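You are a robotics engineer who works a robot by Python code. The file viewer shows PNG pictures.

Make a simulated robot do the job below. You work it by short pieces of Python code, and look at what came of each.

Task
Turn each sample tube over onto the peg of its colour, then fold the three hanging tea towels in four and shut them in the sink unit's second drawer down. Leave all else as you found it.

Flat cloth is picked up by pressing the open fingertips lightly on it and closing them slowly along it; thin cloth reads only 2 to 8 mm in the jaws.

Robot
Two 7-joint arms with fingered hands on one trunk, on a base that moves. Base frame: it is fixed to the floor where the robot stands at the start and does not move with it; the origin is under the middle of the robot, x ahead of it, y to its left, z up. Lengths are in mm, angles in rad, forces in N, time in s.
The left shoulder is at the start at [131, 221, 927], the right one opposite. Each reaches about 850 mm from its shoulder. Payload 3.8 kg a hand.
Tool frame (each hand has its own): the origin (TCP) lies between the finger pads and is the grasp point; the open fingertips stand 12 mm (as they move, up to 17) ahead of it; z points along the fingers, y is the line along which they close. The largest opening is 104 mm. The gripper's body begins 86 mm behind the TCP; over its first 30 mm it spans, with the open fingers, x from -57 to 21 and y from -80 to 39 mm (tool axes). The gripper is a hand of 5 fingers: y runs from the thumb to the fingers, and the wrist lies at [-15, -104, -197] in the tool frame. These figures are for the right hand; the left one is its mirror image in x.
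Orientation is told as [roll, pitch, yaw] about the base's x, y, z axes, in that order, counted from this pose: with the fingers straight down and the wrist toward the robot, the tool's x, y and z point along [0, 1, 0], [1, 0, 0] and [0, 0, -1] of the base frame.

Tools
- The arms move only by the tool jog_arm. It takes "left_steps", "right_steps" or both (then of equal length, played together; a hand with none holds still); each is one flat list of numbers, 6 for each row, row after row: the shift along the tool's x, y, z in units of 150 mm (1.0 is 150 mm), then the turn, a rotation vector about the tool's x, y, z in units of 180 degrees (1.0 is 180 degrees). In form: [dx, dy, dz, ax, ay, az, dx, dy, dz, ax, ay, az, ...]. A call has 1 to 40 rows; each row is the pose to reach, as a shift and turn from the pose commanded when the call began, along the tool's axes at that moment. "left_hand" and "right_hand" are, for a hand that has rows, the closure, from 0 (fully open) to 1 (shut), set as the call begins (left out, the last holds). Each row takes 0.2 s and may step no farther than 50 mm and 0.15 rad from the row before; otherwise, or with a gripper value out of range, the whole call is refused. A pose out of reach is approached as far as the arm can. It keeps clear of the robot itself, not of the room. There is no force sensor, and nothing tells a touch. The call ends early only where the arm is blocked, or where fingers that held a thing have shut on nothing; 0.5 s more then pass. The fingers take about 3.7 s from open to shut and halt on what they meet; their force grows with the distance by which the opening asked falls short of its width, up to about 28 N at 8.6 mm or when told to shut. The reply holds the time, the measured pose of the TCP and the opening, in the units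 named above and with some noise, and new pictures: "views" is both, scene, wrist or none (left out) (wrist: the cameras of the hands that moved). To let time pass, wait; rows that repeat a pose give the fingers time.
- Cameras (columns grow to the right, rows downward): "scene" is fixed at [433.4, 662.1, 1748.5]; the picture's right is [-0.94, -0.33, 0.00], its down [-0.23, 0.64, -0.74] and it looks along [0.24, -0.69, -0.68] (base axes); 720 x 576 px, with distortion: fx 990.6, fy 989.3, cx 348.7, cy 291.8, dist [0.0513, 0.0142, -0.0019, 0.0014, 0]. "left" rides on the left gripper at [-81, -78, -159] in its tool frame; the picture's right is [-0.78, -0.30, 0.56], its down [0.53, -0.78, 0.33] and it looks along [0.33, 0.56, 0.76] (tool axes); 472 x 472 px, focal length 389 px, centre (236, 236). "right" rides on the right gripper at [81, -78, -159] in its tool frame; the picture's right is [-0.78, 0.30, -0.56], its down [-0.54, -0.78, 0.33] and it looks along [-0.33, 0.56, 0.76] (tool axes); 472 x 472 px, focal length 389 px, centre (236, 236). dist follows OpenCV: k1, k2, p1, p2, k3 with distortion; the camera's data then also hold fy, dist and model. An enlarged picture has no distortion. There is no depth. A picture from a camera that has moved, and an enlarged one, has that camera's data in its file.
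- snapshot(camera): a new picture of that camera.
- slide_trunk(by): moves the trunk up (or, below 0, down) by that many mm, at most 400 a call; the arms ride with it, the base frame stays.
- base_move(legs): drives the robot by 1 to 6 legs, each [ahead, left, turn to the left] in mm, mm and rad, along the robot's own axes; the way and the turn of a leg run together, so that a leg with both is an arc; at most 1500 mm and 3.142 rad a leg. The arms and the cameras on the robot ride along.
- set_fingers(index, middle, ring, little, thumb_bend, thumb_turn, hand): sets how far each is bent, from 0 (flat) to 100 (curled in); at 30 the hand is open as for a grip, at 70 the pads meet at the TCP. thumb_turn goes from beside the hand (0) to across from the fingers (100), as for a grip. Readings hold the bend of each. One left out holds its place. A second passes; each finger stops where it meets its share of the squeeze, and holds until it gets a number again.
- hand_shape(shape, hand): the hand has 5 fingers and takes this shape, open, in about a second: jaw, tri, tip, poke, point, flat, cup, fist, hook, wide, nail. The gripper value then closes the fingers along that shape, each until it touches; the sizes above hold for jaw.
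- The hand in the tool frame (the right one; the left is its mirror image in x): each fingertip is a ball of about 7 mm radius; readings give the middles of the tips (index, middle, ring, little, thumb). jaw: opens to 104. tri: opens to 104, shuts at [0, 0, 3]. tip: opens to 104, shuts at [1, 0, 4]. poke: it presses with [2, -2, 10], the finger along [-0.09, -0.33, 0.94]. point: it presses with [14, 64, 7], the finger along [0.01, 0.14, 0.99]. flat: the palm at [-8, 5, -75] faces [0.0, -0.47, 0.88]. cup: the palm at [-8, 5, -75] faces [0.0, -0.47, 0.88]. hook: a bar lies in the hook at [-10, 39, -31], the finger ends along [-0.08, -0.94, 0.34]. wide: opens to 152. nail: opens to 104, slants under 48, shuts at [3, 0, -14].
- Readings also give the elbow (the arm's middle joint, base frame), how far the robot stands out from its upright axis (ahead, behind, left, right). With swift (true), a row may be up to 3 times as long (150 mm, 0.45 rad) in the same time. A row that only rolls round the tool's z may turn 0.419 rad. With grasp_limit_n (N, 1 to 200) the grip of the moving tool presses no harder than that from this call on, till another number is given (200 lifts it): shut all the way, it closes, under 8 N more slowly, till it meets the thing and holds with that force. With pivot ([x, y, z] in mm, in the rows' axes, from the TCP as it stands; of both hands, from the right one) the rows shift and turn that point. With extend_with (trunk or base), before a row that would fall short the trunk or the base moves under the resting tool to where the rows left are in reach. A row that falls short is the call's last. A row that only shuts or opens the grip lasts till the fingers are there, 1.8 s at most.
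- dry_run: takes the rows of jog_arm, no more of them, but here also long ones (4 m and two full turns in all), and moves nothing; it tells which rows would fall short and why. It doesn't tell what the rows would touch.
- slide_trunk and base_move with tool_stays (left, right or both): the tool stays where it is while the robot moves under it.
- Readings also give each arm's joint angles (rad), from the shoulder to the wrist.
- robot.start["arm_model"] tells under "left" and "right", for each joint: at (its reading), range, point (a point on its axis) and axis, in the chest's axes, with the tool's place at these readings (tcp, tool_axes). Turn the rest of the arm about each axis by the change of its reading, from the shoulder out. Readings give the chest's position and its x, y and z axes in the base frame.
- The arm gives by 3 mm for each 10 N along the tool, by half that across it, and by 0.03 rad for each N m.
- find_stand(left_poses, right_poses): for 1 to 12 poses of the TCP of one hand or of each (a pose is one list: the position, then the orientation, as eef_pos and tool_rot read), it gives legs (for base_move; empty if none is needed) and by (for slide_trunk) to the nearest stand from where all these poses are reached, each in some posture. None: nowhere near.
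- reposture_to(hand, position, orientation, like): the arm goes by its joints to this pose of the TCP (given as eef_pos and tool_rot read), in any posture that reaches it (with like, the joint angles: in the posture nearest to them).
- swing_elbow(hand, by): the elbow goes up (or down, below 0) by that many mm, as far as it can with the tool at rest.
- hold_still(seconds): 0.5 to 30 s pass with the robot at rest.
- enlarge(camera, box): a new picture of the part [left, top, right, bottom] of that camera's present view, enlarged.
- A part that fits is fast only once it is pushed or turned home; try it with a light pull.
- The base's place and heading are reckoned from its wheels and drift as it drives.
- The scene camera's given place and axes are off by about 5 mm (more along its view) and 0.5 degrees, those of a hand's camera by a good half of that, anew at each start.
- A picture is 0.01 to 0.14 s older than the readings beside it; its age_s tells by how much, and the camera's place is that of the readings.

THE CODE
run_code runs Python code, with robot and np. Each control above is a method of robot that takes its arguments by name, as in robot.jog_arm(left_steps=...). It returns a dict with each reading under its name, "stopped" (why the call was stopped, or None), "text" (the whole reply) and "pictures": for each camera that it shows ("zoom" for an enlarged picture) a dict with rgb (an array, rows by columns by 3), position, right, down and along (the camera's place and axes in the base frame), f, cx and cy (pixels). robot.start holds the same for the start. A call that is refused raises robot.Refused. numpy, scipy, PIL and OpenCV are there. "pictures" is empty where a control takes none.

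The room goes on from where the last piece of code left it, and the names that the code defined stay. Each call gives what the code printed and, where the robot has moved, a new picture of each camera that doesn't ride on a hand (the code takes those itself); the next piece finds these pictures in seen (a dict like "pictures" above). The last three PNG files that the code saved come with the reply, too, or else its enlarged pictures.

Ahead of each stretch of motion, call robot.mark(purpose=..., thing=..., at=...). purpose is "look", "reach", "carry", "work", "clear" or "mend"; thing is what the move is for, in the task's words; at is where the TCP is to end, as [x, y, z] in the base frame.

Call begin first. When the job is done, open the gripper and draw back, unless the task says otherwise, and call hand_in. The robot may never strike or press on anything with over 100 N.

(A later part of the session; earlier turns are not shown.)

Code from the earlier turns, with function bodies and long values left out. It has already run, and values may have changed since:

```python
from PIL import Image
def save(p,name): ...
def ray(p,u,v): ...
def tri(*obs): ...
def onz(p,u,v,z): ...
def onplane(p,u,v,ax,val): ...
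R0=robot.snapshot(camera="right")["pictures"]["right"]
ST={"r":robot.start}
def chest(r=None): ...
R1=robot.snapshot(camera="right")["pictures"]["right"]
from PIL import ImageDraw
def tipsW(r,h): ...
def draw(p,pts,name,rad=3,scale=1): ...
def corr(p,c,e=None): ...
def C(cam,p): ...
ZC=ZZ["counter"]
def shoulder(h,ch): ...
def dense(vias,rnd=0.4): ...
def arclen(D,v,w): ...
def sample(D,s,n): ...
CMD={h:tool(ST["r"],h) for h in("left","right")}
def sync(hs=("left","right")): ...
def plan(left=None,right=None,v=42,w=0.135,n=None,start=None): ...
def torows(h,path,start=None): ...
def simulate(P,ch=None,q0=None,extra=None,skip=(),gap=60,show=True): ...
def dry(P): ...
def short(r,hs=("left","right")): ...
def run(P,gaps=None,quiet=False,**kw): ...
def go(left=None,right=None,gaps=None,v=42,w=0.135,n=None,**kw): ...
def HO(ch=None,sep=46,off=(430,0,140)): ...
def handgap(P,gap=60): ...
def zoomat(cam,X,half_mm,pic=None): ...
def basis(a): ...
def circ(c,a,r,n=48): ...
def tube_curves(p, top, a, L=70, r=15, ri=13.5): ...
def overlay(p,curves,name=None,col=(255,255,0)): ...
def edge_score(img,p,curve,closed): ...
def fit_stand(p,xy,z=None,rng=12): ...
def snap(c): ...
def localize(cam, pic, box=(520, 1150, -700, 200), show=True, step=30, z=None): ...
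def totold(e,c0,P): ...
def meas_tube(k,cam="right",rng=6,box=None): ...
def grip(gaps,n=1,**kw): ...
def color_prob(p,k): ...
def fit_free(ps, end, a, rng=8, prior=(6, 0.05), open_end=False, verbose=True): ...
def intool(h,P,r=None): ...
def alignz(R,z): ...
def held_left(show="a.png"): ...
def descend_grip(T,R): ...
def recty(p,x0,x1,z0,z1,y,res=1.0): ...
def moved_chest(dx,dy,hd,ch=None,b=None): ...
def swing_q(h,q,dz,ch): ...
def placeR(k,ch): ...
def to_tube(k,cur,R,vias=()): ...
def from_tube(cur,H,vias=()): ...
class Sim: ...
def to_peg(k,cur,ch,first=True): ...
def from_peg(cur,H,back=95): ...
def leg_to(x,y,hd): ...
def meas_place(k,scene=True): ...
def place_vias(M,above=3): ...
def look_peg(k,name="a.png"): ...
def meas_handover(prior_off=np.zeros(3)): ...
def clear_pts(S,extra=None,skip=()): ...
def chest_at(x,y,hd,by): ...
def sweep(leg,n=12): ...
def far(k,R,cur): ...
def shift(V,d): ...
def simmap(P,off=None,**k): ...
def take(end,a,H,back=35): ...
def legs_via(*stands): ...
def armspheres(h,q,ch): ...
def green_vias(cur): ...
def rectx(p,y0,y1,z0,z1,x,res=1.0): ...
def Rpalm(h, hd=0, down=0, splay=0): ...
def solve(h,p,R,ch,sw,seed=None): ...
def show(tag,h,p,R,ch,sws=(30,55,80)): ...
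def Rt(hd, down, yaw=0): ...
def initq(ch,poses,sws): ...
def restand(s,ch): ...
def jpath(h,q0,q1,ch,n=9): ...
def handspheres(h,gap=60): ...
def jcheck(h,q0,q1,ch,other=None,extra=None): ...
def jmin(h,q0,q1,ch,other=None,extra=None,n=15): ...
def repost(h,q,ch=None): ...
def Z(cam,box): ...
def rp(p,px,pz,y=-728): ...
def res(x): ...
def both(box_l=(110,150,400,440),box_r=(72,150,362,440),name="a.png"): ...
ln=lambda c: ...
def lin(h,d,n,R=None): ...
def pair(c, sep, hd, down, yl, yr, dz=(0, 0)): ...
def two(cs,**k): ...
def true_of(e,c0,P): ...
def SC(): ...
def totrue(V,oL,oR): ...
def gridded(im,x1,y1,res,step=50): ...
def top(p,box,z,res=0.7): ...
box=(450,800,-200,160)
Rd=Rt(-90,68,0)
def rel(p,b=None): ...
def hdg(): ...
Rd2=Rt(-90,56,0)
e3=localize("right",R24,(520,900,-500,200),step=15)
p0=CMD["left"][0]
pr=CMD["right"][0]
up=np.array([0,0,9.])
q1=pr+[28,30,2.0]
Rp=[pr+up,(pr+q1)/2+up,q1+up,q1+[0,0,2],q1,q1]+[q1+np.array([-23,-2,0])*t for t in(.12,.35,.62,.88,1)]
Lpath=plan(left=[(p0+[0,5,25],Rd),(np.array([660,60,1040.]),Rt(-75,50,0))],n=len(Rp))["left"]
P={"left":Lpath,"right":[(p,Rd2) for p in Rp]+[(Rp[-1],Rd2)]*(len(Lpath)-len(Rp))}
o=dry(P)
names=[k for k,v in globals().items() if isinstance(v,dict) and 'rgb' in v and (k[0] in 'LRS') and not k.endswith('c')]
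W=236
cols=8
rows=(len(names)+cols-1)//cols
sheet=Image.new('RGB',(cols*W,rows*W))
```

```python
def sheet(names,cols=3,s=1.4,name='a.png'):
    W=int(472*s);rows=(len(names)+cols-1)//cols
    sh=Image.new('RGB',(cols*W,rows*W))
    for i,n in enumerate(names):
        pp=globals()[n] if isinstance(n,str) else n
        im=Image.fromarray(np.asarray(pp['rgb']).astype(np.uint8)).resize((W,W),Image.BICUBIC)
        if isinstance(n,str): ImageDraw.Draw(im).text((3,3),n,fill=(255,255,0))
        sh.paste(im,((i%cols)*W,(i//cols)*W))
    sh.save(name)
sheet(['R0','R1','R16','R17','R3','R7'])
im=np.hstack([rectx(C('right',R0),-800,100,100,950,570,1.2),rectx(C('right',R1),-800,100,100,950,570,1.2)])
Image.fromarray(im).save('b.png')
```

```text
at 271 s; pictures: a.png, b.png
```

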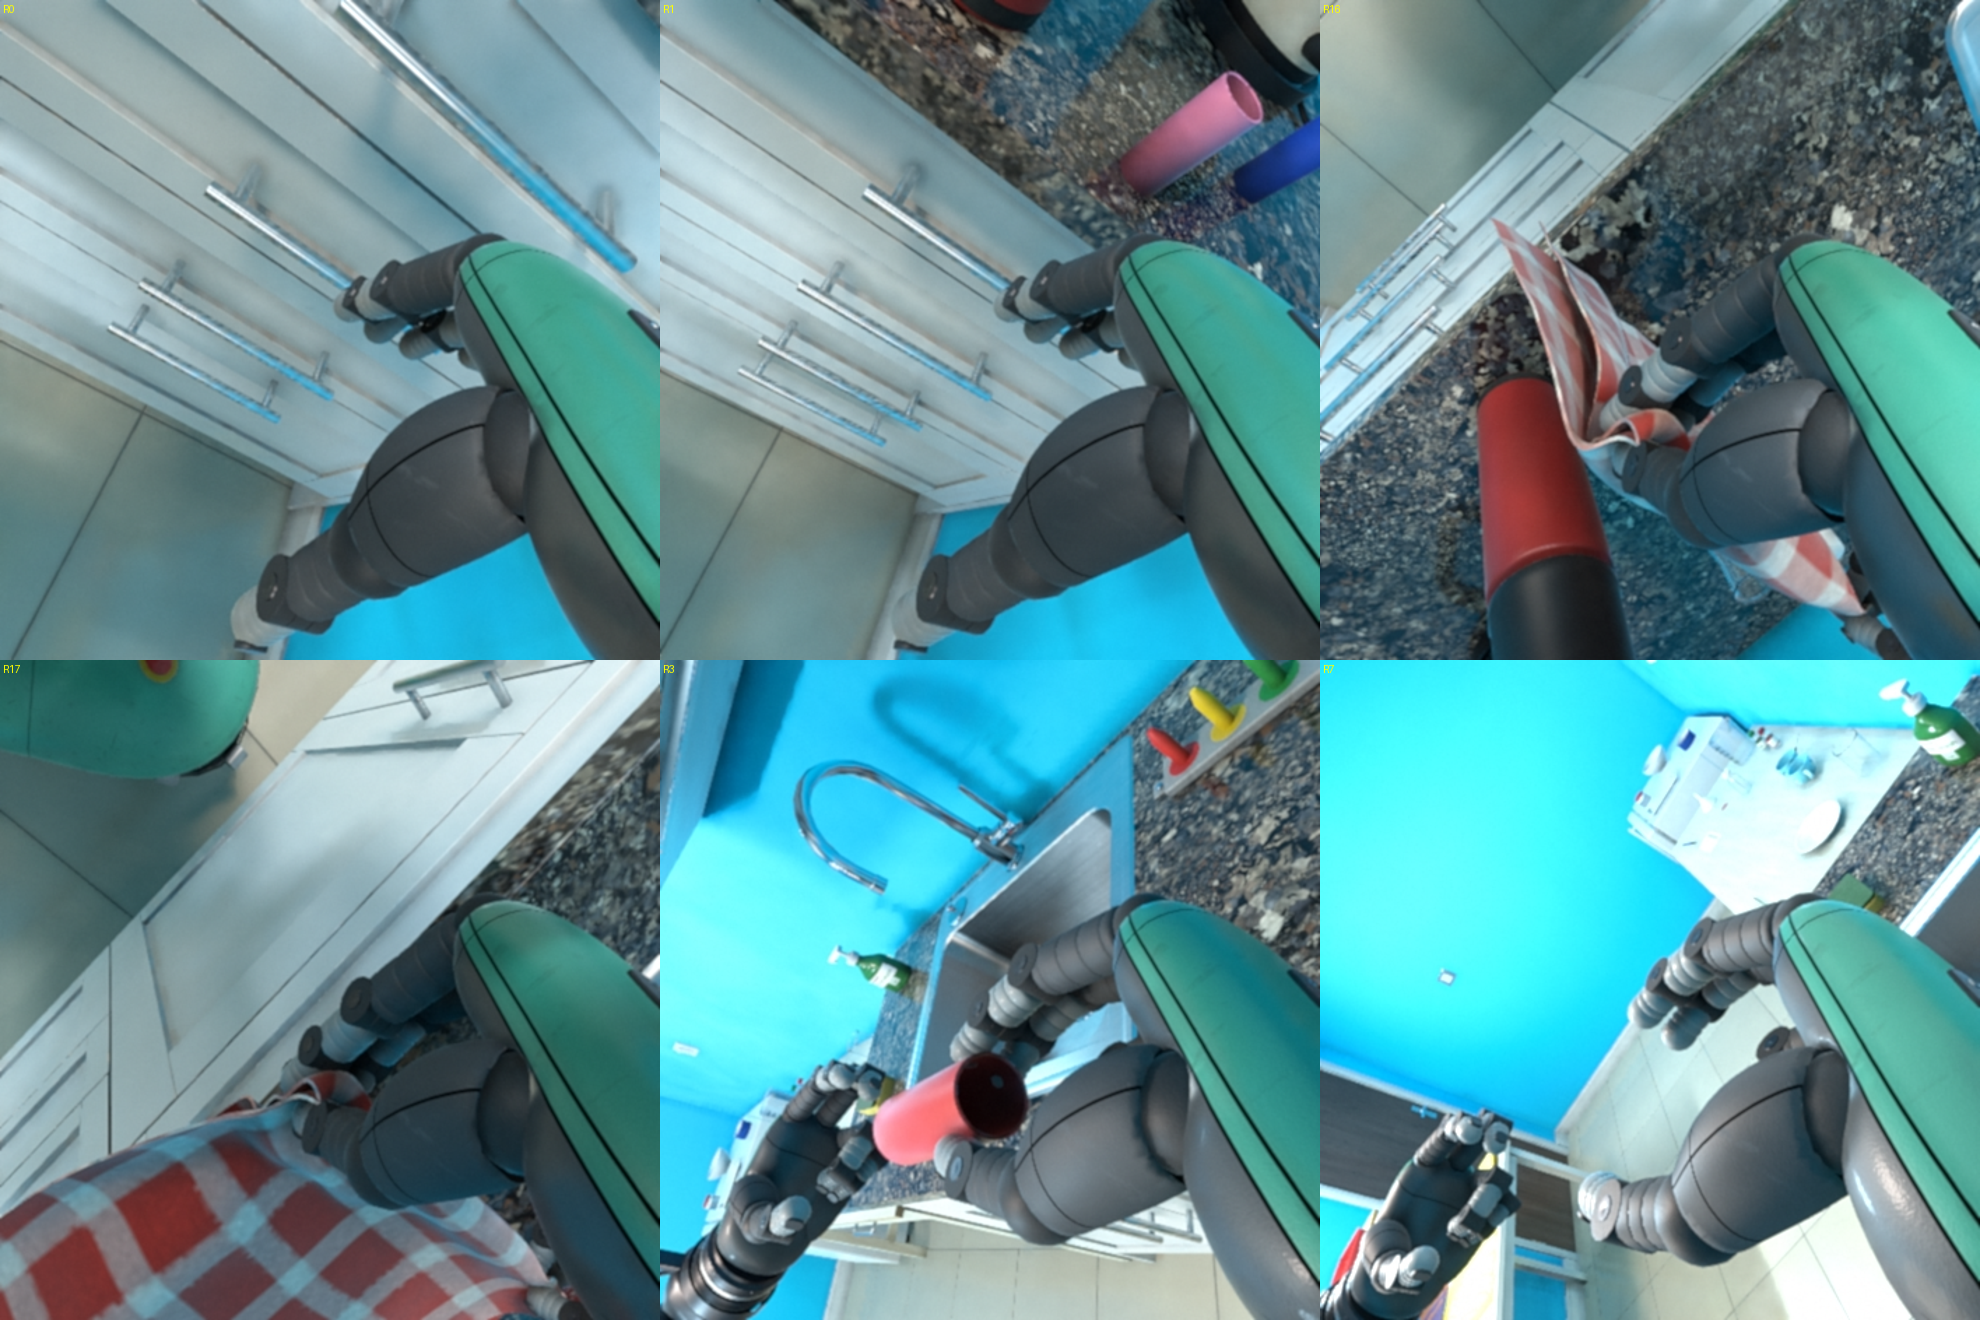

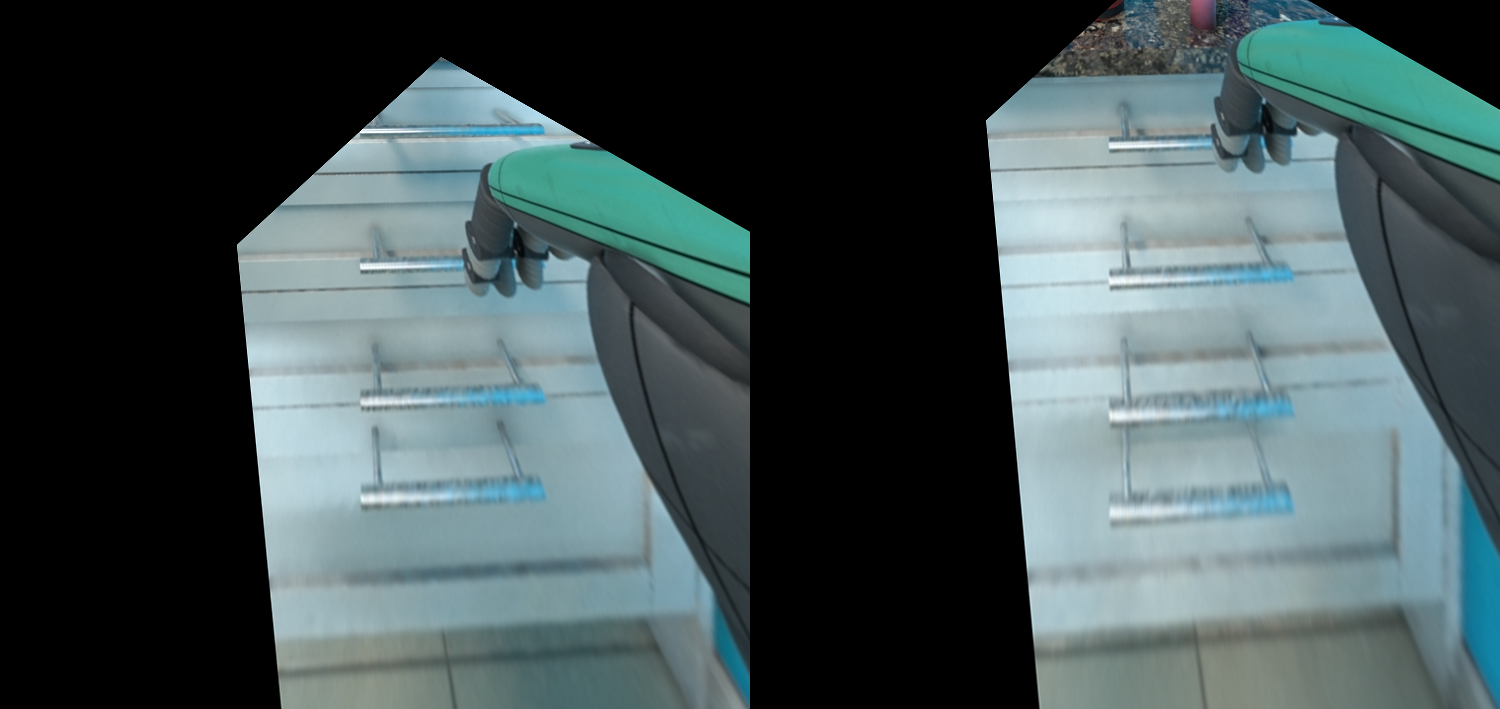

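```python
sync(["left","right"])
H=hdg()
def trial(stand,by,verbose=True):
    s=Sim(chest())
    pR,RR=CMD["right"]
    s.go("ready",gap=24,but="all",right=[(pR+[0,0,45],RR,20),(rel((450,-150,1050)),Rt(H,25,5))],left=[(rel((430,140,1060)),Rt(H,25,-8))])
    restand(s,chest_at(*stand,by))
    s.go("handle",gap=50,but="all",skip=("counter",),right=[((440,-410,690),Rt(0,18,0)),((548,-410,659),Rt(0,15,0))])
    s.go("pull",gap=12,but="all",skip=("counter",),right=[((148,-410,659),Rt(0,15,0))])
    return s
for st,by in [((-150,-130,0),100),((-150,-130,0),150),((-100,-130,0),150)]:
    print("==",st,by,shoulder("right",chest_at(*st,by)).round());trial(st,by)
```

```text
== (-150, -130, 0) 100 [ -61. -351. 1051.]
ready: left 9 rows; hand (108, 'counter15', 0) arm (91, 'wallcab6', 0) err 0.0 jm 0.16 q [ 1.43  1.06 -1.63  2.36 -2.23  1.26  1.29] elbow [ 687.  357. 1273.]
right 9 rows; hand (24, 'counter15', 0) arm (152, 'thermos13', 0) err 0.0 jm 0.21 q [ 1.51  1.01 -1.74  2.27  0.92 -1.23 -1.81] elbow [ -68. -157. 1283.]
  stand: {'left': (array([280.,  12., 714.]), (298, 'counter13'), (229, 'counter28')), 'right': (array([ 297., -278.,  699.]), (107, 'towels6'), (220, 'counter28'))}
handle: right 9 rows; hand (62, 'thermos28', 8) arm (88, 'towels6', 3) err 0.0 jm 0.26 q [ 1.46  0.84 -1.74  1.43  0.69 -0.65 -2.03] elbow [ 139. -549.  967.]
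pull: right 11 rows; hand (77, 'thermos18', 0) arm (42, 'towels6', 10) err 28.5 jm 0.03 q [ 0.93  1.58 -2.04  2.48 -0.57 -1.02 -1.25] elbow [ -56. -643. 1024.]
== (-150, -130, 0) 150 [ -85. -351. 1110.]
ready: left 9 rows; hand (108, 'counter15', 0) arm (91, 'wallcab6', 0) err 0.0 jm 0.16 q [ 1.43  1.06 -1.63  2.36 -2.23  1.26  1.29] elbow [ 687.  357. 1273.]
right 9 rows; hand (24, 'counter15', 0) arm (152, 'thermos13', 0) err 0.0 jm 0.21 q [ 1.51  1.01 -1.74  2.27  0.92 -1.23 -1.81] elbow [ -68. -157. 1283.]
  stand: {'left': (array([283.,  12., 804.]), (324, 'counter13'), (227, 'counter28')), 'right': (array([ 302., -278.,  791.]), (61, 'towels6'), (216, 'counter28'))}
handle: right 10 rows; hand (62, 'thermos28', 9) arm (58, 'towels6', 1) err 0.0 jm 0.27 q [ 1.32  0.65 -1.82  1.11  0.73 -0.49 -2.04] elbow [ 138. -506. 1000.]
pull: right 11 rows; hand (77, 'thermos18', 0) arm (37, 'towels6', 10) err 0.0 jm 0.22 q [ 0.77  1.38 -1.94  2.29 -0.53 -1.   -1.19] elbow [ -49. -633. 1036.]
== (-100, -130, 0) 150 [ -35. -351. 1110.]
ready: left 9 rows; hand (108, 'counter15', 0) arm (91, 'wallcab6', 0) err 0.0 jm 0.16 q [ 1.43  1.06 -1.63  2.36 -2.23  1.26  1.29] elbow [ 687.  357. 1273.]
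right 9 rows; hand (24, 'counter15', 0) arm (152, 'thermos13', 0) err 0.0 jm 0.21 q [ 1.51  1.01 -1.74  2.27  0.92 -1.23 -1.81] elbow [ -68. -157. 1283.]
  stand: {'left': (array([333.,  12., 804.]), (276, 'counter13'), (177, 'counter28')), 'right': (array([ 352., -278.,  791.]), (61, 'towels6'), (166, 'counter28'))}
handle: right 9 rows; hand (62, 'thermos28', 8) arm (52, 'towels6', 2) err 0.0 jm 0.26 q [ 1.3   0.8  -1.82  1.37  0.51 -0.57 -1.83] elbow [ 163. -541. 1006.]
pull: right 11 rows; hand (77, 'thermos18', 0) arm (36, 'towels6', 9) err 0.0 jm 0.19 q [ 0.7   1.4  -2.04  2.32 -0.7  -1.08 -1.1 ] elbow [  -9. -634. 1037.]
at 271 s; pictures: none, as the robot has not moved
```

```python
pR,RR=CMD["right"]
P=plan(right=[(pR+[0,0,45],RR,20),(rel((440,-140,1050)),Rt(H,22,5))],left=[(rel((430,140,1080)),Rt(H,28,-8))])
o=dry(P);print(handgap(P,24))
robot.mark(purpose="clear",thing="red tea towel",at=[float(x) for x in rel((440,-140,1050))])
r=run(P)
L27=snap('left');R27=snap('right');sheet(['L27','R27'],2)
legs=legs_via((-130,-130,0));print(legs);print(sweep(legs[0]))
```

```text
DRY: every row is in reach
(94, 1)
t 273.1 stopped None chest [188.8, 274.2, 1302.0] base [202.6, 255.8, -0.986]
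   left [557.2, -26.7, 1079.9] [0.138, 1.074, 2.163] gap 23.0 elb [687.9, 352.1, 1284.9] q [1.496, 1.049, -1.599, 2.334, -2.066, 1.309, 1.25]
   right [328.6, -189.2, 1048.8] [-0.093, 1.192, 2.154] gap 25.3 elb [-63.9, -158.9, 1284.8] q [1.538, 0.993, -1.806, 2.33, 0.81, -1.232, -1.714]
[[-115.00759543571141, -517.9972324687236, 0.986]]
[(203, 256, -56, (91, 'wallcab6')), (158, 237, -51, (127, 'counter15')), (116, 213, -46, (128, 'counter15')), (76, 187, -41, (133, 'counter15')), (39, 156, -36, (142, 'counter15')), (4, 123, -31, (155, 'counter15')), (-28, 86, -26, (170, 'counter15')), (-56, 47, -21, (184, 'towels6')), (-80, 5, -15, (147, 'towels6')), (-101, -38, -10, (112, 'towels6')), (-117, -83, -5, (79, 'towels6')), (-130, -130, 0, (48, 'towels6'))]
at 273 s; pictures: scene, left.png, right.png, a.png
```

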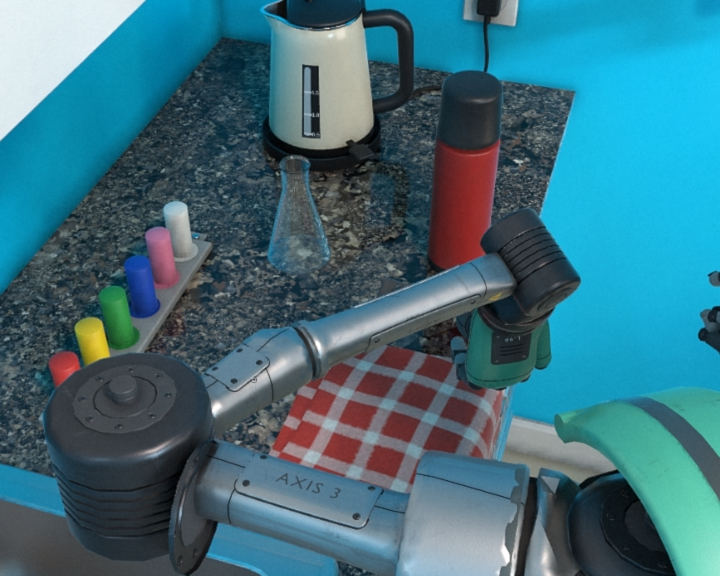

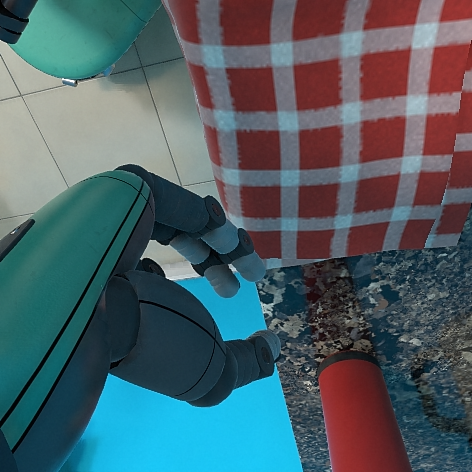

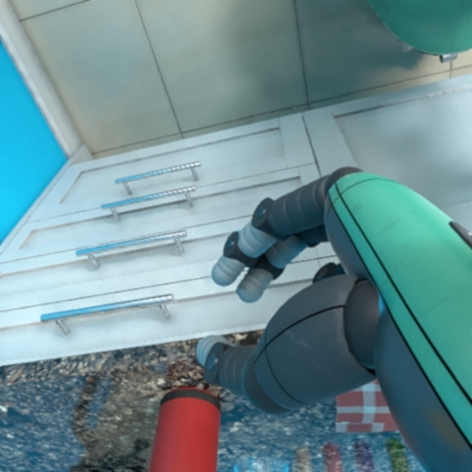

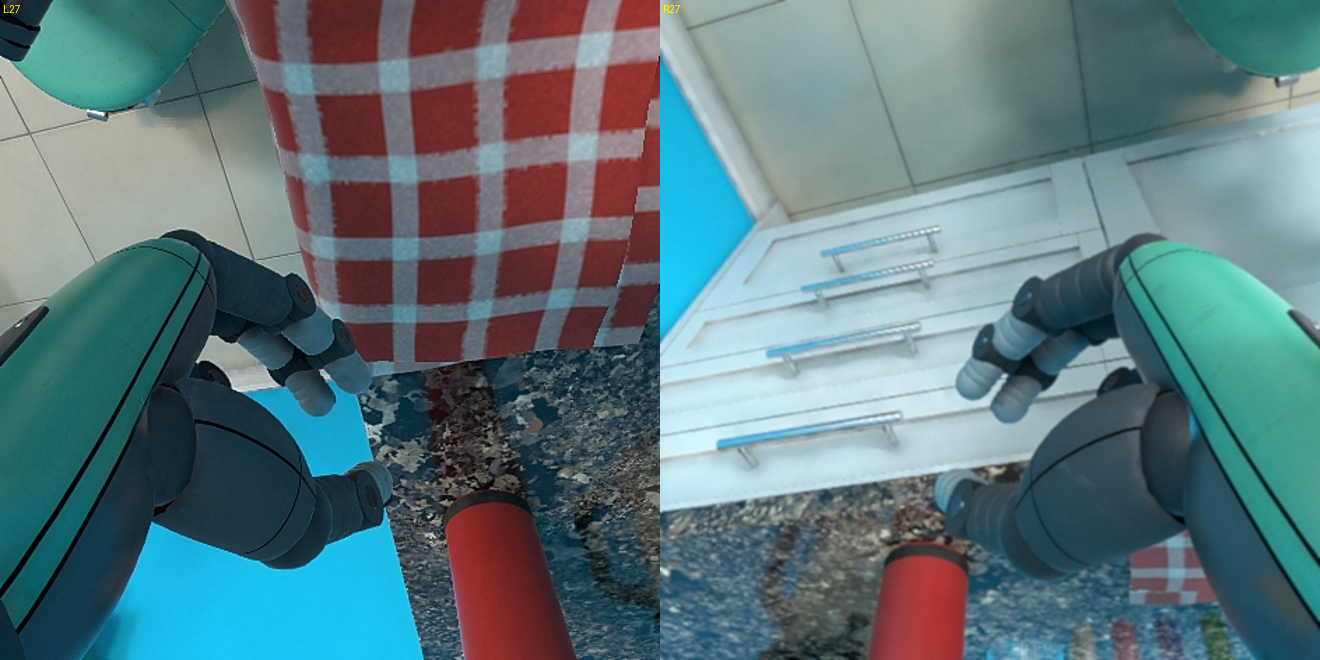

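```python
legs=legs_via((-130,-110,0));print(legs)
robot.mark(purpose="reach",thing="second drawer's handle",at=[548.,-410.,659.])
r=robot.base_move(legs=legs);ST["r"]=r;short(r);print(r["stands out"])
sync(["left","right"])
if not r["stopped"]:
    r=robot.slide_trunk(by=-180);ST["r"]=r;short(r);sync(["left","right"]);print(r["stands out"])
L28=snap('left');R28=snap('right');sheet(['L28','R28'],2)
```

```text
[[-124.86759543571144, -499.6444365916514, 0.986]]
t 277.1 stopped None chest [-162.5, -124.2, 1302.0] base [-140.4, -123.7, 0.021]
   left [287.7, 28.8, 1079.5] [0.14, 1.074, -3.108] gap 23.0 elb [36.0, 340.1, 1285.1] q [1.496, 1.051, -1.599, 2.334, -2.066, 1.309, 1.248]
   right [304.3, -251.1, 1049.1] [-0.091, 1.19, -3.119] gap 25.3 elb [71.2, -569.0, 1285.0] q [1.538, 0.99, -1.806, 2.328, 0.812, -1.236, -1.712]
[460.0, 390.0, 520.0, 510.0]
t 279.9 stopped None chest [-116.4, -123.8, 1117.7] base [-140.4, -123.5, 0.019]
   left [287.3, 28.2, 901.1] [0.136, 1.077, -3.114] gap 23.0 elb [56.1, 340.0, 1018.9] q [1.093, 1.04, -1.018, 2.501, -2.18, 1.587, 1.196]
   right [303.1, -252.3, 870.5] [-0.091, 1.196, -3.119] gap 25.3 elb [85.0, -579.1, 1032.1] q [1.236, 1.051, -1.356, 2.498, 0.7, -1.464, -1.792]
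[460.0, 390.0, 520.0, 520.0]
at 280 s; pictures: scene, left.png, right.png, a.png
```

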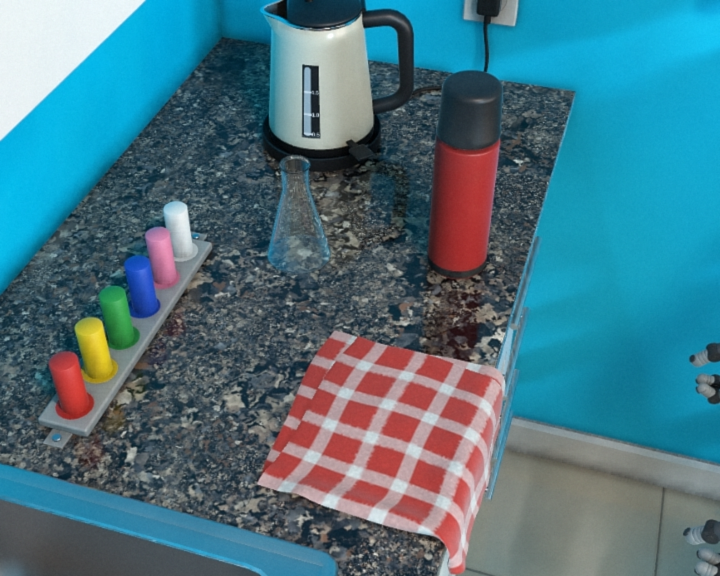

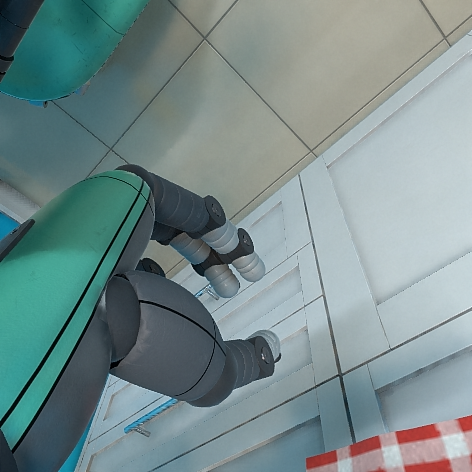

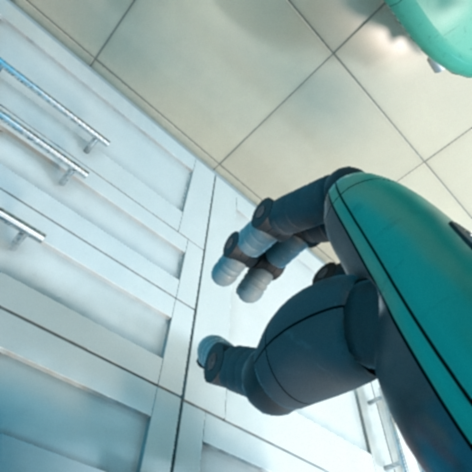

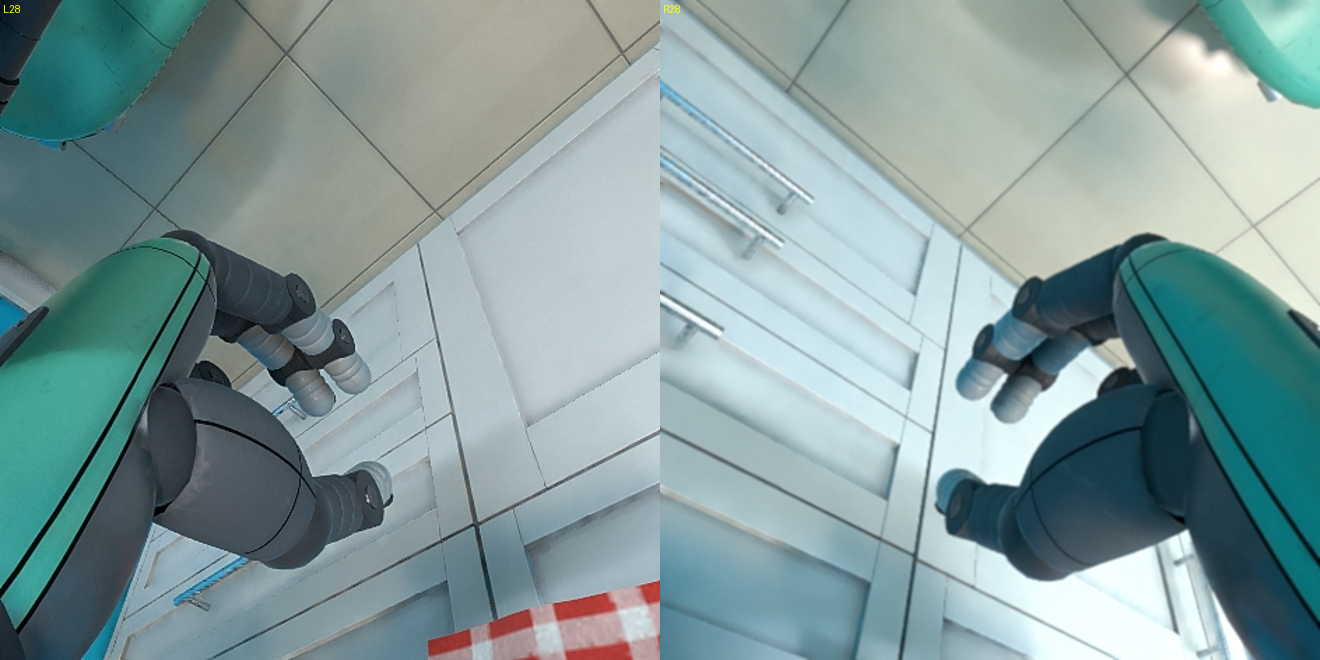

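```python
z1=Z('scene',[240,310,540,576]);save(z1,'a.png')
Lc=C('left',L28);Rc=C('right',R28)
# junction of the gaps: drawer1/drawer2 with the vertical gap
J1,e=tri((Lc,476/1.4,525/1.4),(Rc,(917-660)/1.4,557/1.4));print('J1',J1,e)
J2,e=tri((Lc,453/1.4,413/1.4),(Rc,(932-660)/1.4,432/1.4));print('J2',J2,e)
J3,e=tri((Lc,437/1.4,339/1.4),(Rc,(943-660)/1.4,347/1.4));print('J3',J3,e)
z2=zoomat('right',(545,-360,659),70);save(z2,'b.png')
z3=Z('left',[280,340,412,472]);save(z3,'c.png')
print(z2['rgb'].shape)
```

```text
J1 [565.99 -82.84 739.91] [5.7, 5.7]
J2 [570.12 -85.58 592.94] [6.8, 6.8]
J3 [572.42 -88.66 446.74] [7.7, 7.7]
(472, 472, 3)
at 280 s; pictures: a.png, b.png, c.png
```

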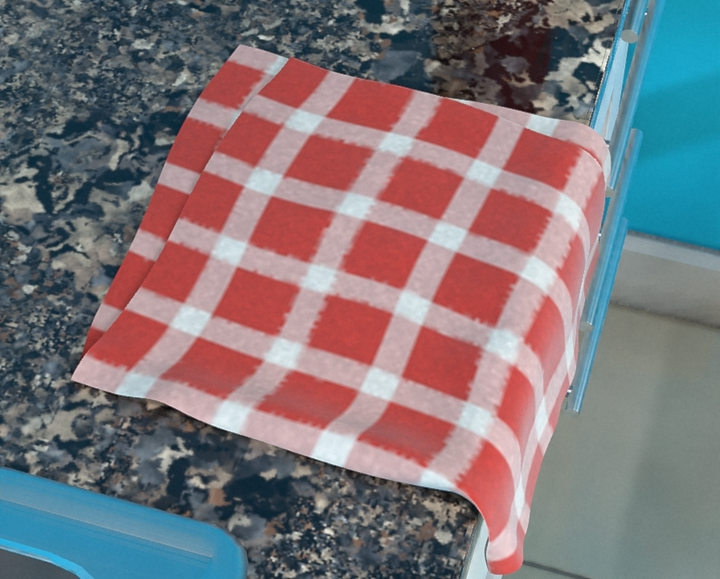

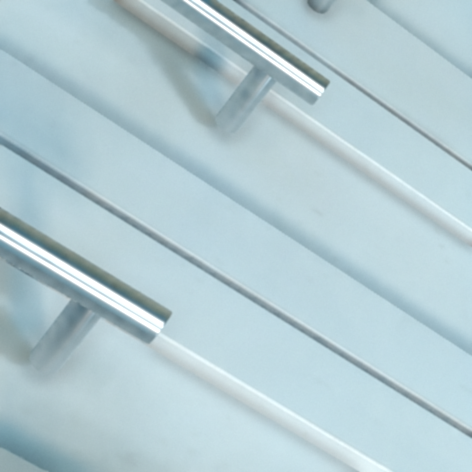

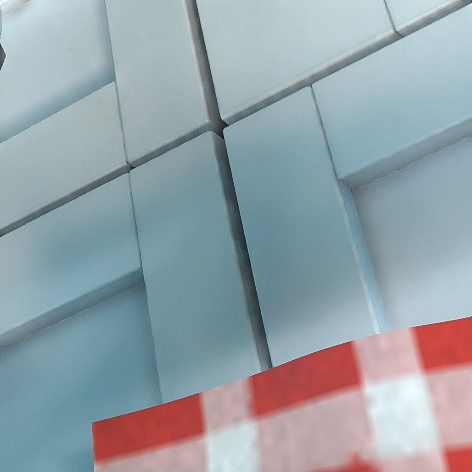

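```python
P=plan(right=[((400,-380,720),Rt(0,16,0)),((488,-420,676),Rt(-0,12,0))])
simulate(P,skip=("counter",));dry(P)
robot.mark(purpose="reach",thing="second drawer's handle",at=[548.,-420.,663.])
r=run(P,gaps={"right":50})
R29=snap('right');L29=snap('left');sheet(['L29','R29'],2)
```

```text
right 10 rows; hand (112, 'thermos28', 9) arm (67, 'towels6', 2) err 0.0 jm 0.04 q [ 1.04  0.96 -1.48  1.52  0.37 -0.63 -1.92] elbow [  81. -562.  987.]
DRY: every row is in reach
t 282.5 stopped None chest [-115.6, -123.7, 1117.4] base [-140.4, -123.5, 0.019]
   right [487.7, -419.1, 673.4] [-0.005, 1.36, 3.138] gap 48.3 elb [80.1, -560.9, 983.9] q [1.021, 0.953, -1.456, 1.524, 0.374, -0.63, -1.932]
at 282 s; pictures: scene, right.png, left.png, a.png
```

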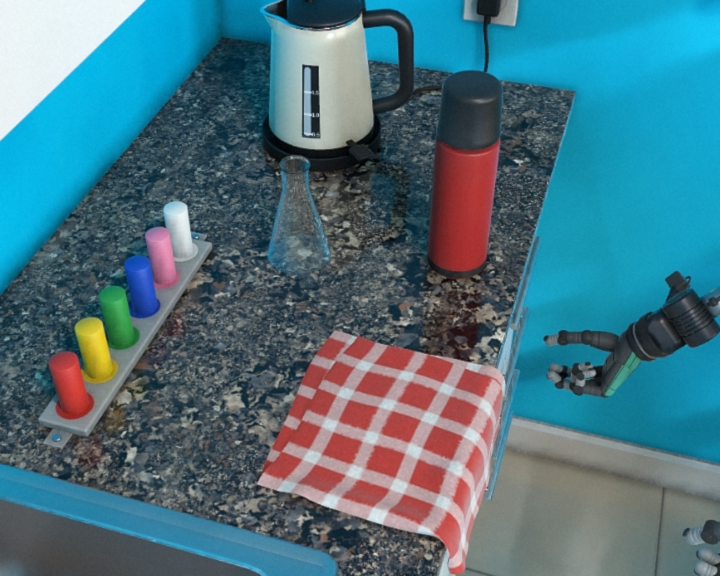

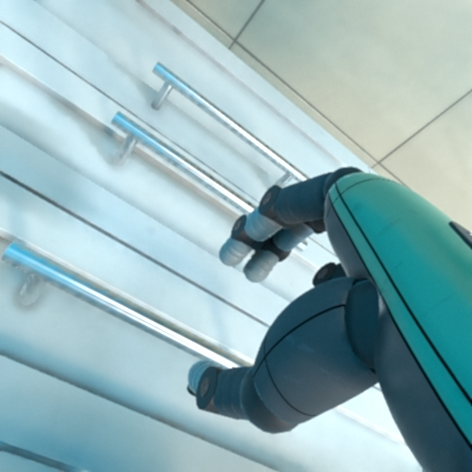

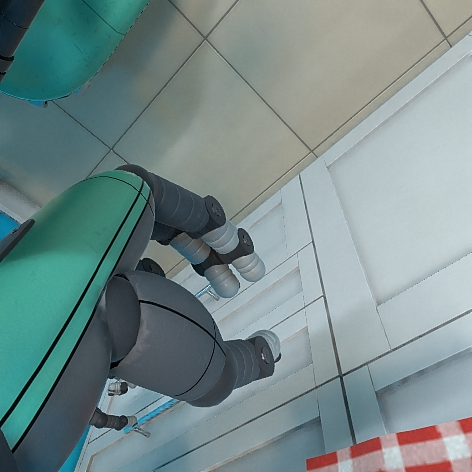

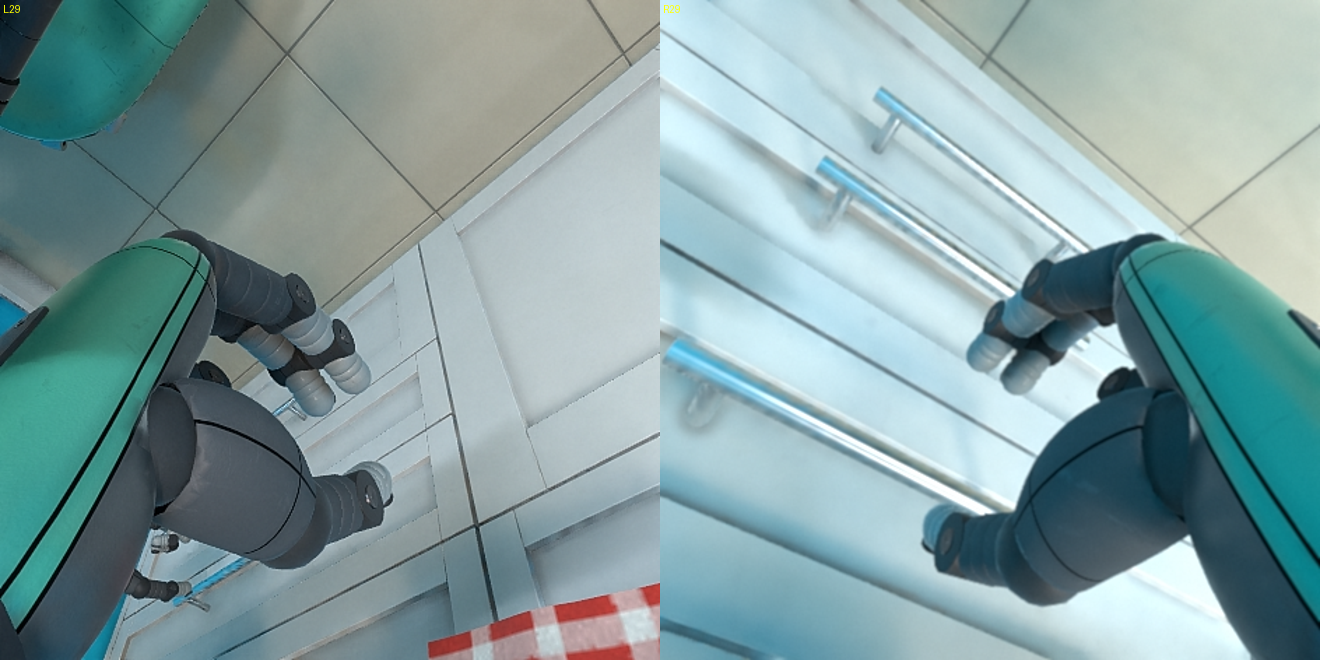

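```python
R29c=C('right',R29)
z4=Z('right',[0,190,270,460]);save(z4,'a.png')
# plane of the bar in R29 and the ray to its left end in z2
def planeof(p,a,b):
    o,d1=ray(p,*a);_,d2=ray(p,*b);n=np.cross(d1,d2);return o,n/np.linalg.norm(n)
def hit(p,uv,pl):
    o,d=ray(p,*uv);return o+d*((pl[0]-o)@pl[1])/(d@pl[1])
pl=planeof(R29c,(8,251),(240,361))
print('left end',hit(z2,(161,326),pl),'mid',hit(z2,(0,230),pl))
R27c=C('right',R27)
print('right end by R27',tri((R29c,6,250),(R27c,77,253)))
print('left end R27/R28',tri((z2,161,326),(R27c,186,233)))
print('h3 left end',tri((z2,320,93),(R29c,306,247)))
print('post foot R29 on x=575',onplane(R29c,27,297,0,575),'z2',onplane(z2,45,365,0,575))
```

```text
left end [ 584.59 -320.63  631.67] mid [ 580.12 -375.81  637.75]
right end by R27 (array([ 538.9 , -526.58,  677.43]), [7.0, 7.0])
left end R27/R28 (array([ 525.48, -327.4 ,  691.21]), [3.8, 3.8])
h3 left end (array([ 542.95, -324.85,  523.9 ]), [4.1, 4.1])
post foot R29 on x=575 [ 575.   -502.19  669.9 ] z2 [ 575.   -341.78  678.23]
at 282 s; pictures: a.png
```

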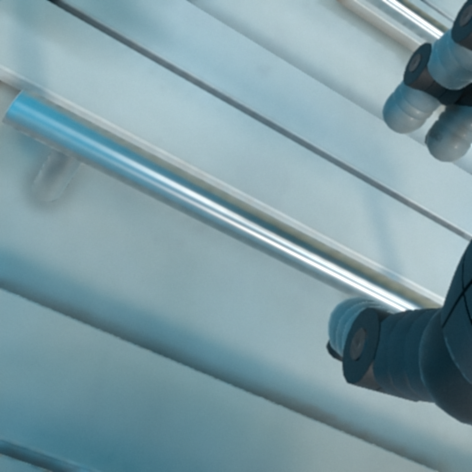

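```python
z5=Z('scene',[470,230,630,430]);
T=tipsW(ST['r'],'right');print(T)
draw(z5,T,'a.png')
z6=Z('left',[70,360,182,472]);draw(z6,T,'b.png')
for z in (660,666,672,678):
    print(z,onz(R29c,8,251,z),onz(R29c,240,361,z),onz(z2,161,326,z))
```

```text
[[ 486.   -429.17  641.95]
 [ 485.37 -411.37  641.08]
 [ 435.6  -394.09  691.52]
 [ 428.24 -382.    694.02]
 [ 497.32 -419.22  704.48]]
660 [ 557.88 -523.55  660.  ] [ 541.74 -373.58  660.  ] [ 554.14 -323.06  660.  ]
666 [ 547.49 -522.51  666.  ] [ 532.14 -379.93  666.  ] [ 547.69 -323.58  666.  ]
672 [ 537.09 -521.48  672.  ] [ 522.55 -386.28  672.  ] [ 541.24 -324.09  672.  ]
678 [ 526.7  -520.45  678.  ] [ 512.95 -392.63  678.  ] [ 534.78 -324.61  678.  ]
at 282 s; pictures: a.png, b.png
```

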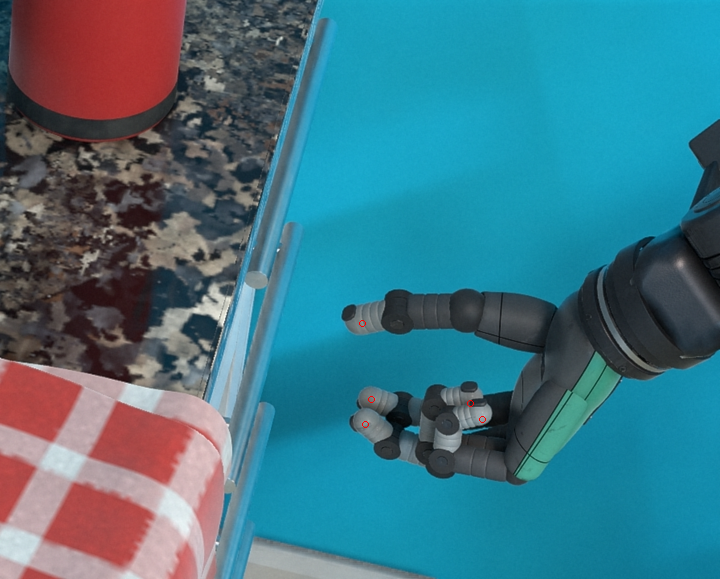

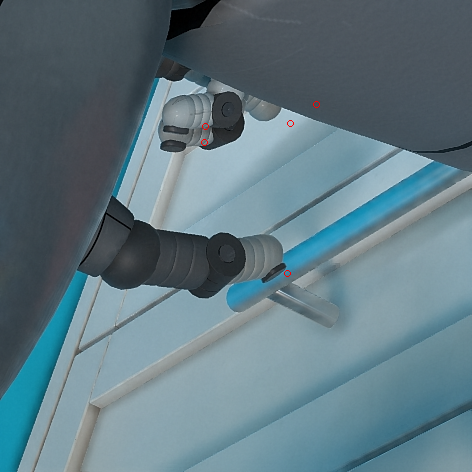

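```python
print(tri((R29c,7,250),(z5,293,228)))
print(tri((z2,161,326),(z5,229,484)))
print('L+R29',tri((R29c,7,250),(z6,237,299)))
print('L+scene',tri((z5,293,228),(z6,237,299)))
print('post foot',tri((R29c,27,297),(z6,333,319)))
print('thumb by scene/left',tri((z5,359,319),(z6,262,258)),'told',T[4])
```

```text
(array([ 549.83, -523.23,  664.11]), [0.3, 0.3])
(array([ 542.4 , -323.04,  669.17]), [1.6, 1.6])
L+R29 (array([ 535.46, -520.96,  667.24]), [4.9, 4.9])
L+scene (array([ 550.77, -548.82,  643.42]), [2.7, 2.7])
post foot (array([ 572.49, -501.04,  666.45]), [4.4, 4.4])
thumb by scene/left (array([ 499.66, -443.05,  686.85]), [2.1, 2.1]) told [ 497.32 -419.22  704.48]
at 282 s; pictures: none, as the robot has not moved
```

```python
for z in (664,667): print(onz(C('right',z4) if False else z4,14,108,z),onz(z4,330,268,z))
Rh=Rt(0,12,0);bar=np.array([544.,-420,668.5]);ph=bar+8*Rh[:,2]
P=plan(right=[(ph,Rh)],v=25);dry(P)
r=run(P)
R30=snap('right')
z5=Z('scene',[470,230,630,430]);draw(z5,tipsW(r,'right'),'a.png')
z6=Z('left',[70,360,182,472]);save(z6,'b.png')
```

```text
[ 551.64 -522.68  664.  ] [ 545.8  -410.15  664.  ]
[ 546.43 -522.17  667.  ] [ 540.74 -412.5   667.  ]
DRY: every row is in reach
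t 283.8 stopped None chest [-115.6, -123.8, 1117.4] base [-140.4, -123.5, 0.019]
   right [551.8, -419.4, 664.1] [-0.007, 1.356, 3.138] gap 48.3 elb [121.0, -518.9, 975.1] q [1.119, 0.759, -1.496, 1.187, 0.572, -0.527, -2.124]
at 284 s; pictures: scene, right.png, a.png, b.png
```

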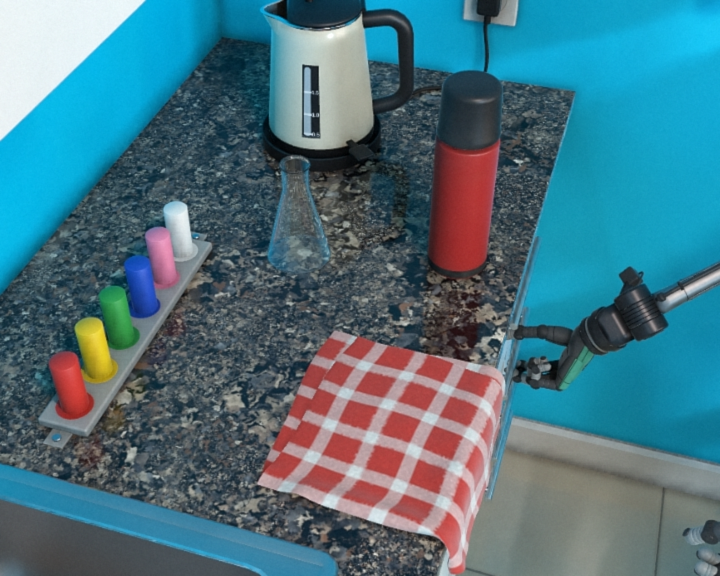

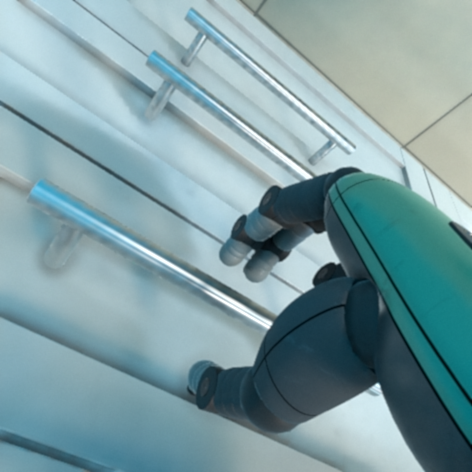

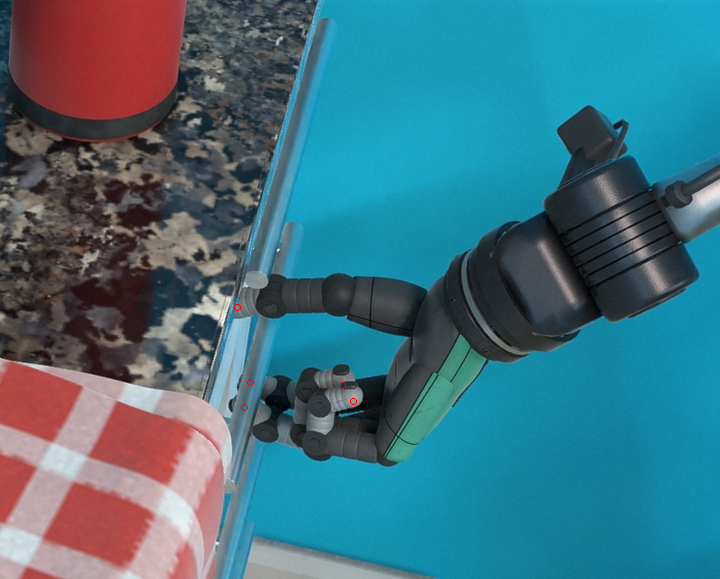

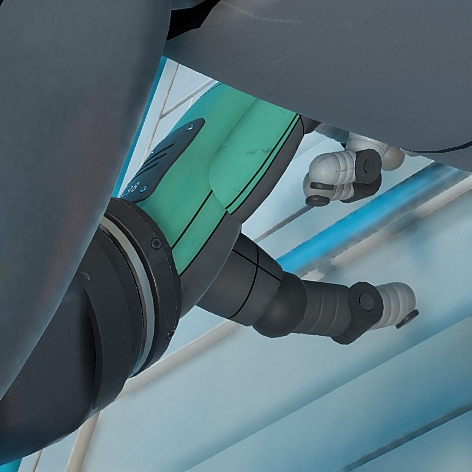

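```python
R30c=C('right',R30)
X,e=tri((R29c,7,250),(R30c,35,192));print(X,e)
pl=planeof(R30c,(35,192),(262,316));
for z in (664,667): print(onz(R30c,35,192,z),onz(R30c,262,316,z))
robot.mark(purpose="work",thing="second drawer",at=[230.,-428.,666.])
r=grip({"right":0},grasp_limit_n=24)
R31=snap('right')
```

```text
[ 545.47 -522.5   666.84] [0.5, 0.5]
[ 548.95 -522.53  664.  ] [ 540.21 -409.22  664.  ]
[ 545.15 -521.98  667.  ] [ 536.65 -411.8   667.  ]
t 286.1 None {'right': (0.0, [[9.0, 7.0, 5.0], [-9.0, 5.0, 4.0], [0.0, -7.0, 3.0]])}
at 286 s; pictures: scene, right.png
```

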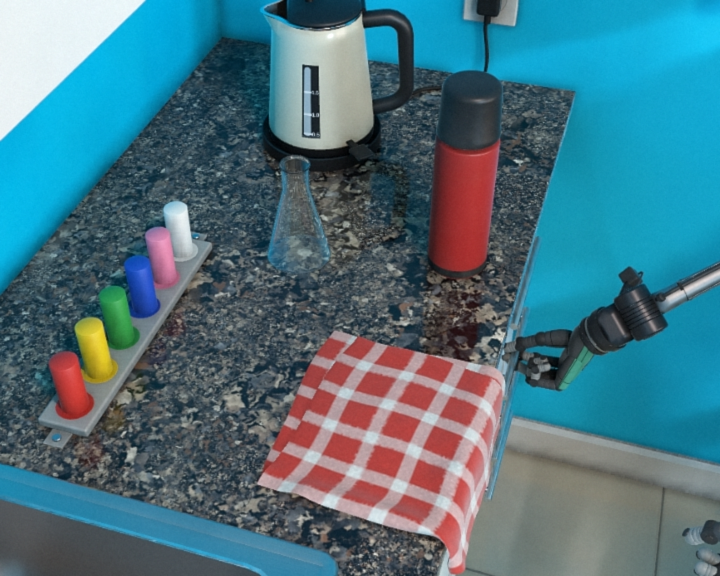

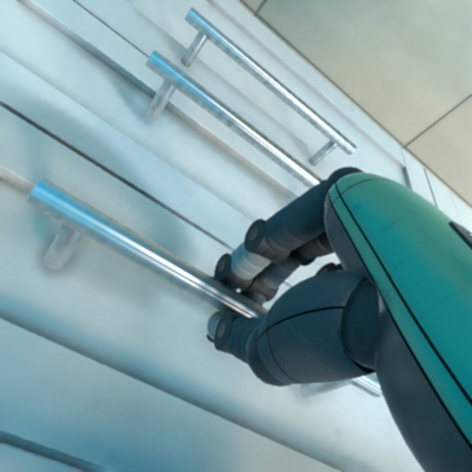

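```python
p0,R0_=CMD["right"]
ud=np.array([-1,-0.035,0.]);ud/=np.linalg.norm(ud)
P=plan(right=[(p0+ud*320,R0_)],v=28);simulate(P,skip=("counter",),gap=10);dry(P)
r=run(P)
R32=snap('right');L32=snap('left')
```

```text
right 13 rows; hand (76, 'thermos18', 0) arm (36, 'towels6', 12) err 0.0 jm 0.31 q [ 0.53  1.42 -1.51  2.2  -0.42 -0.84 -1.27] elbow [ -38. -628. 1043.]
DRY: every row is in reach
t 289.2 stopped None chest [-114.4, -123.9, 1117.6] base [-140.4, -123.5, 0.019]
   right [232.5, -427.4, 662.9] [-0.045, 1.351, 3.094] gap 0.0 elb [-38.0, -627.1, 1039.0] q [0.503, 1.408, -1.475, 2.194, -0.401, -0.831, -1.279]
at 289 s; pictures: scene, right.png, left.png
```

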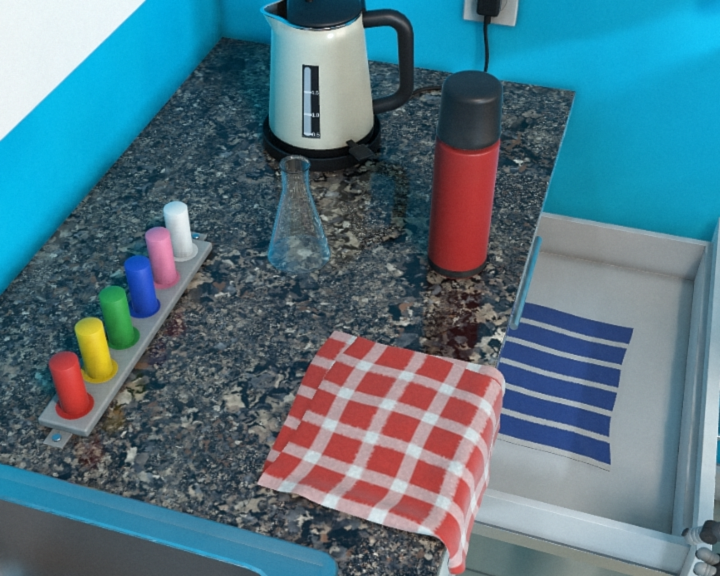

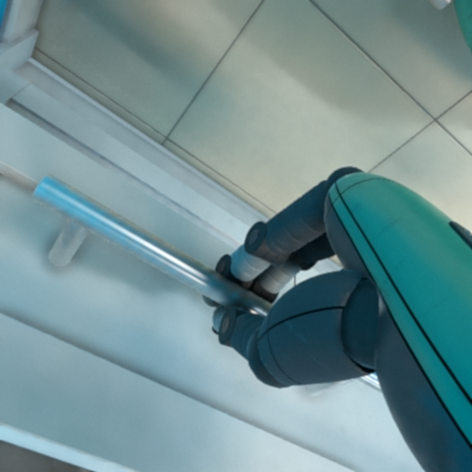

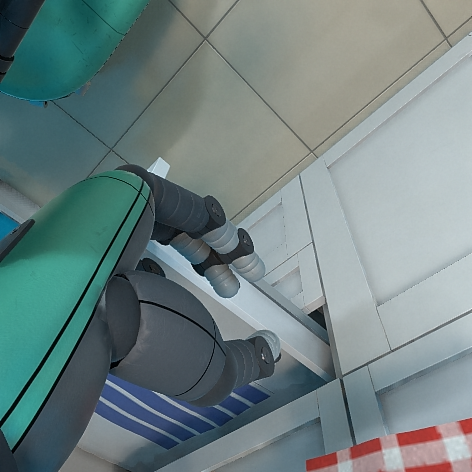

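```python
z1=Z('scene',[440,190,720,576]);save(z1,'a.png')
z2=Z('left',[70,200,342,472]);save(z2,'b.png')
S32=SC()
print(z1['rgb'].shape)
```

```text
(579, 720, 3)
at 289 s; pictures: a.png, b.png
```

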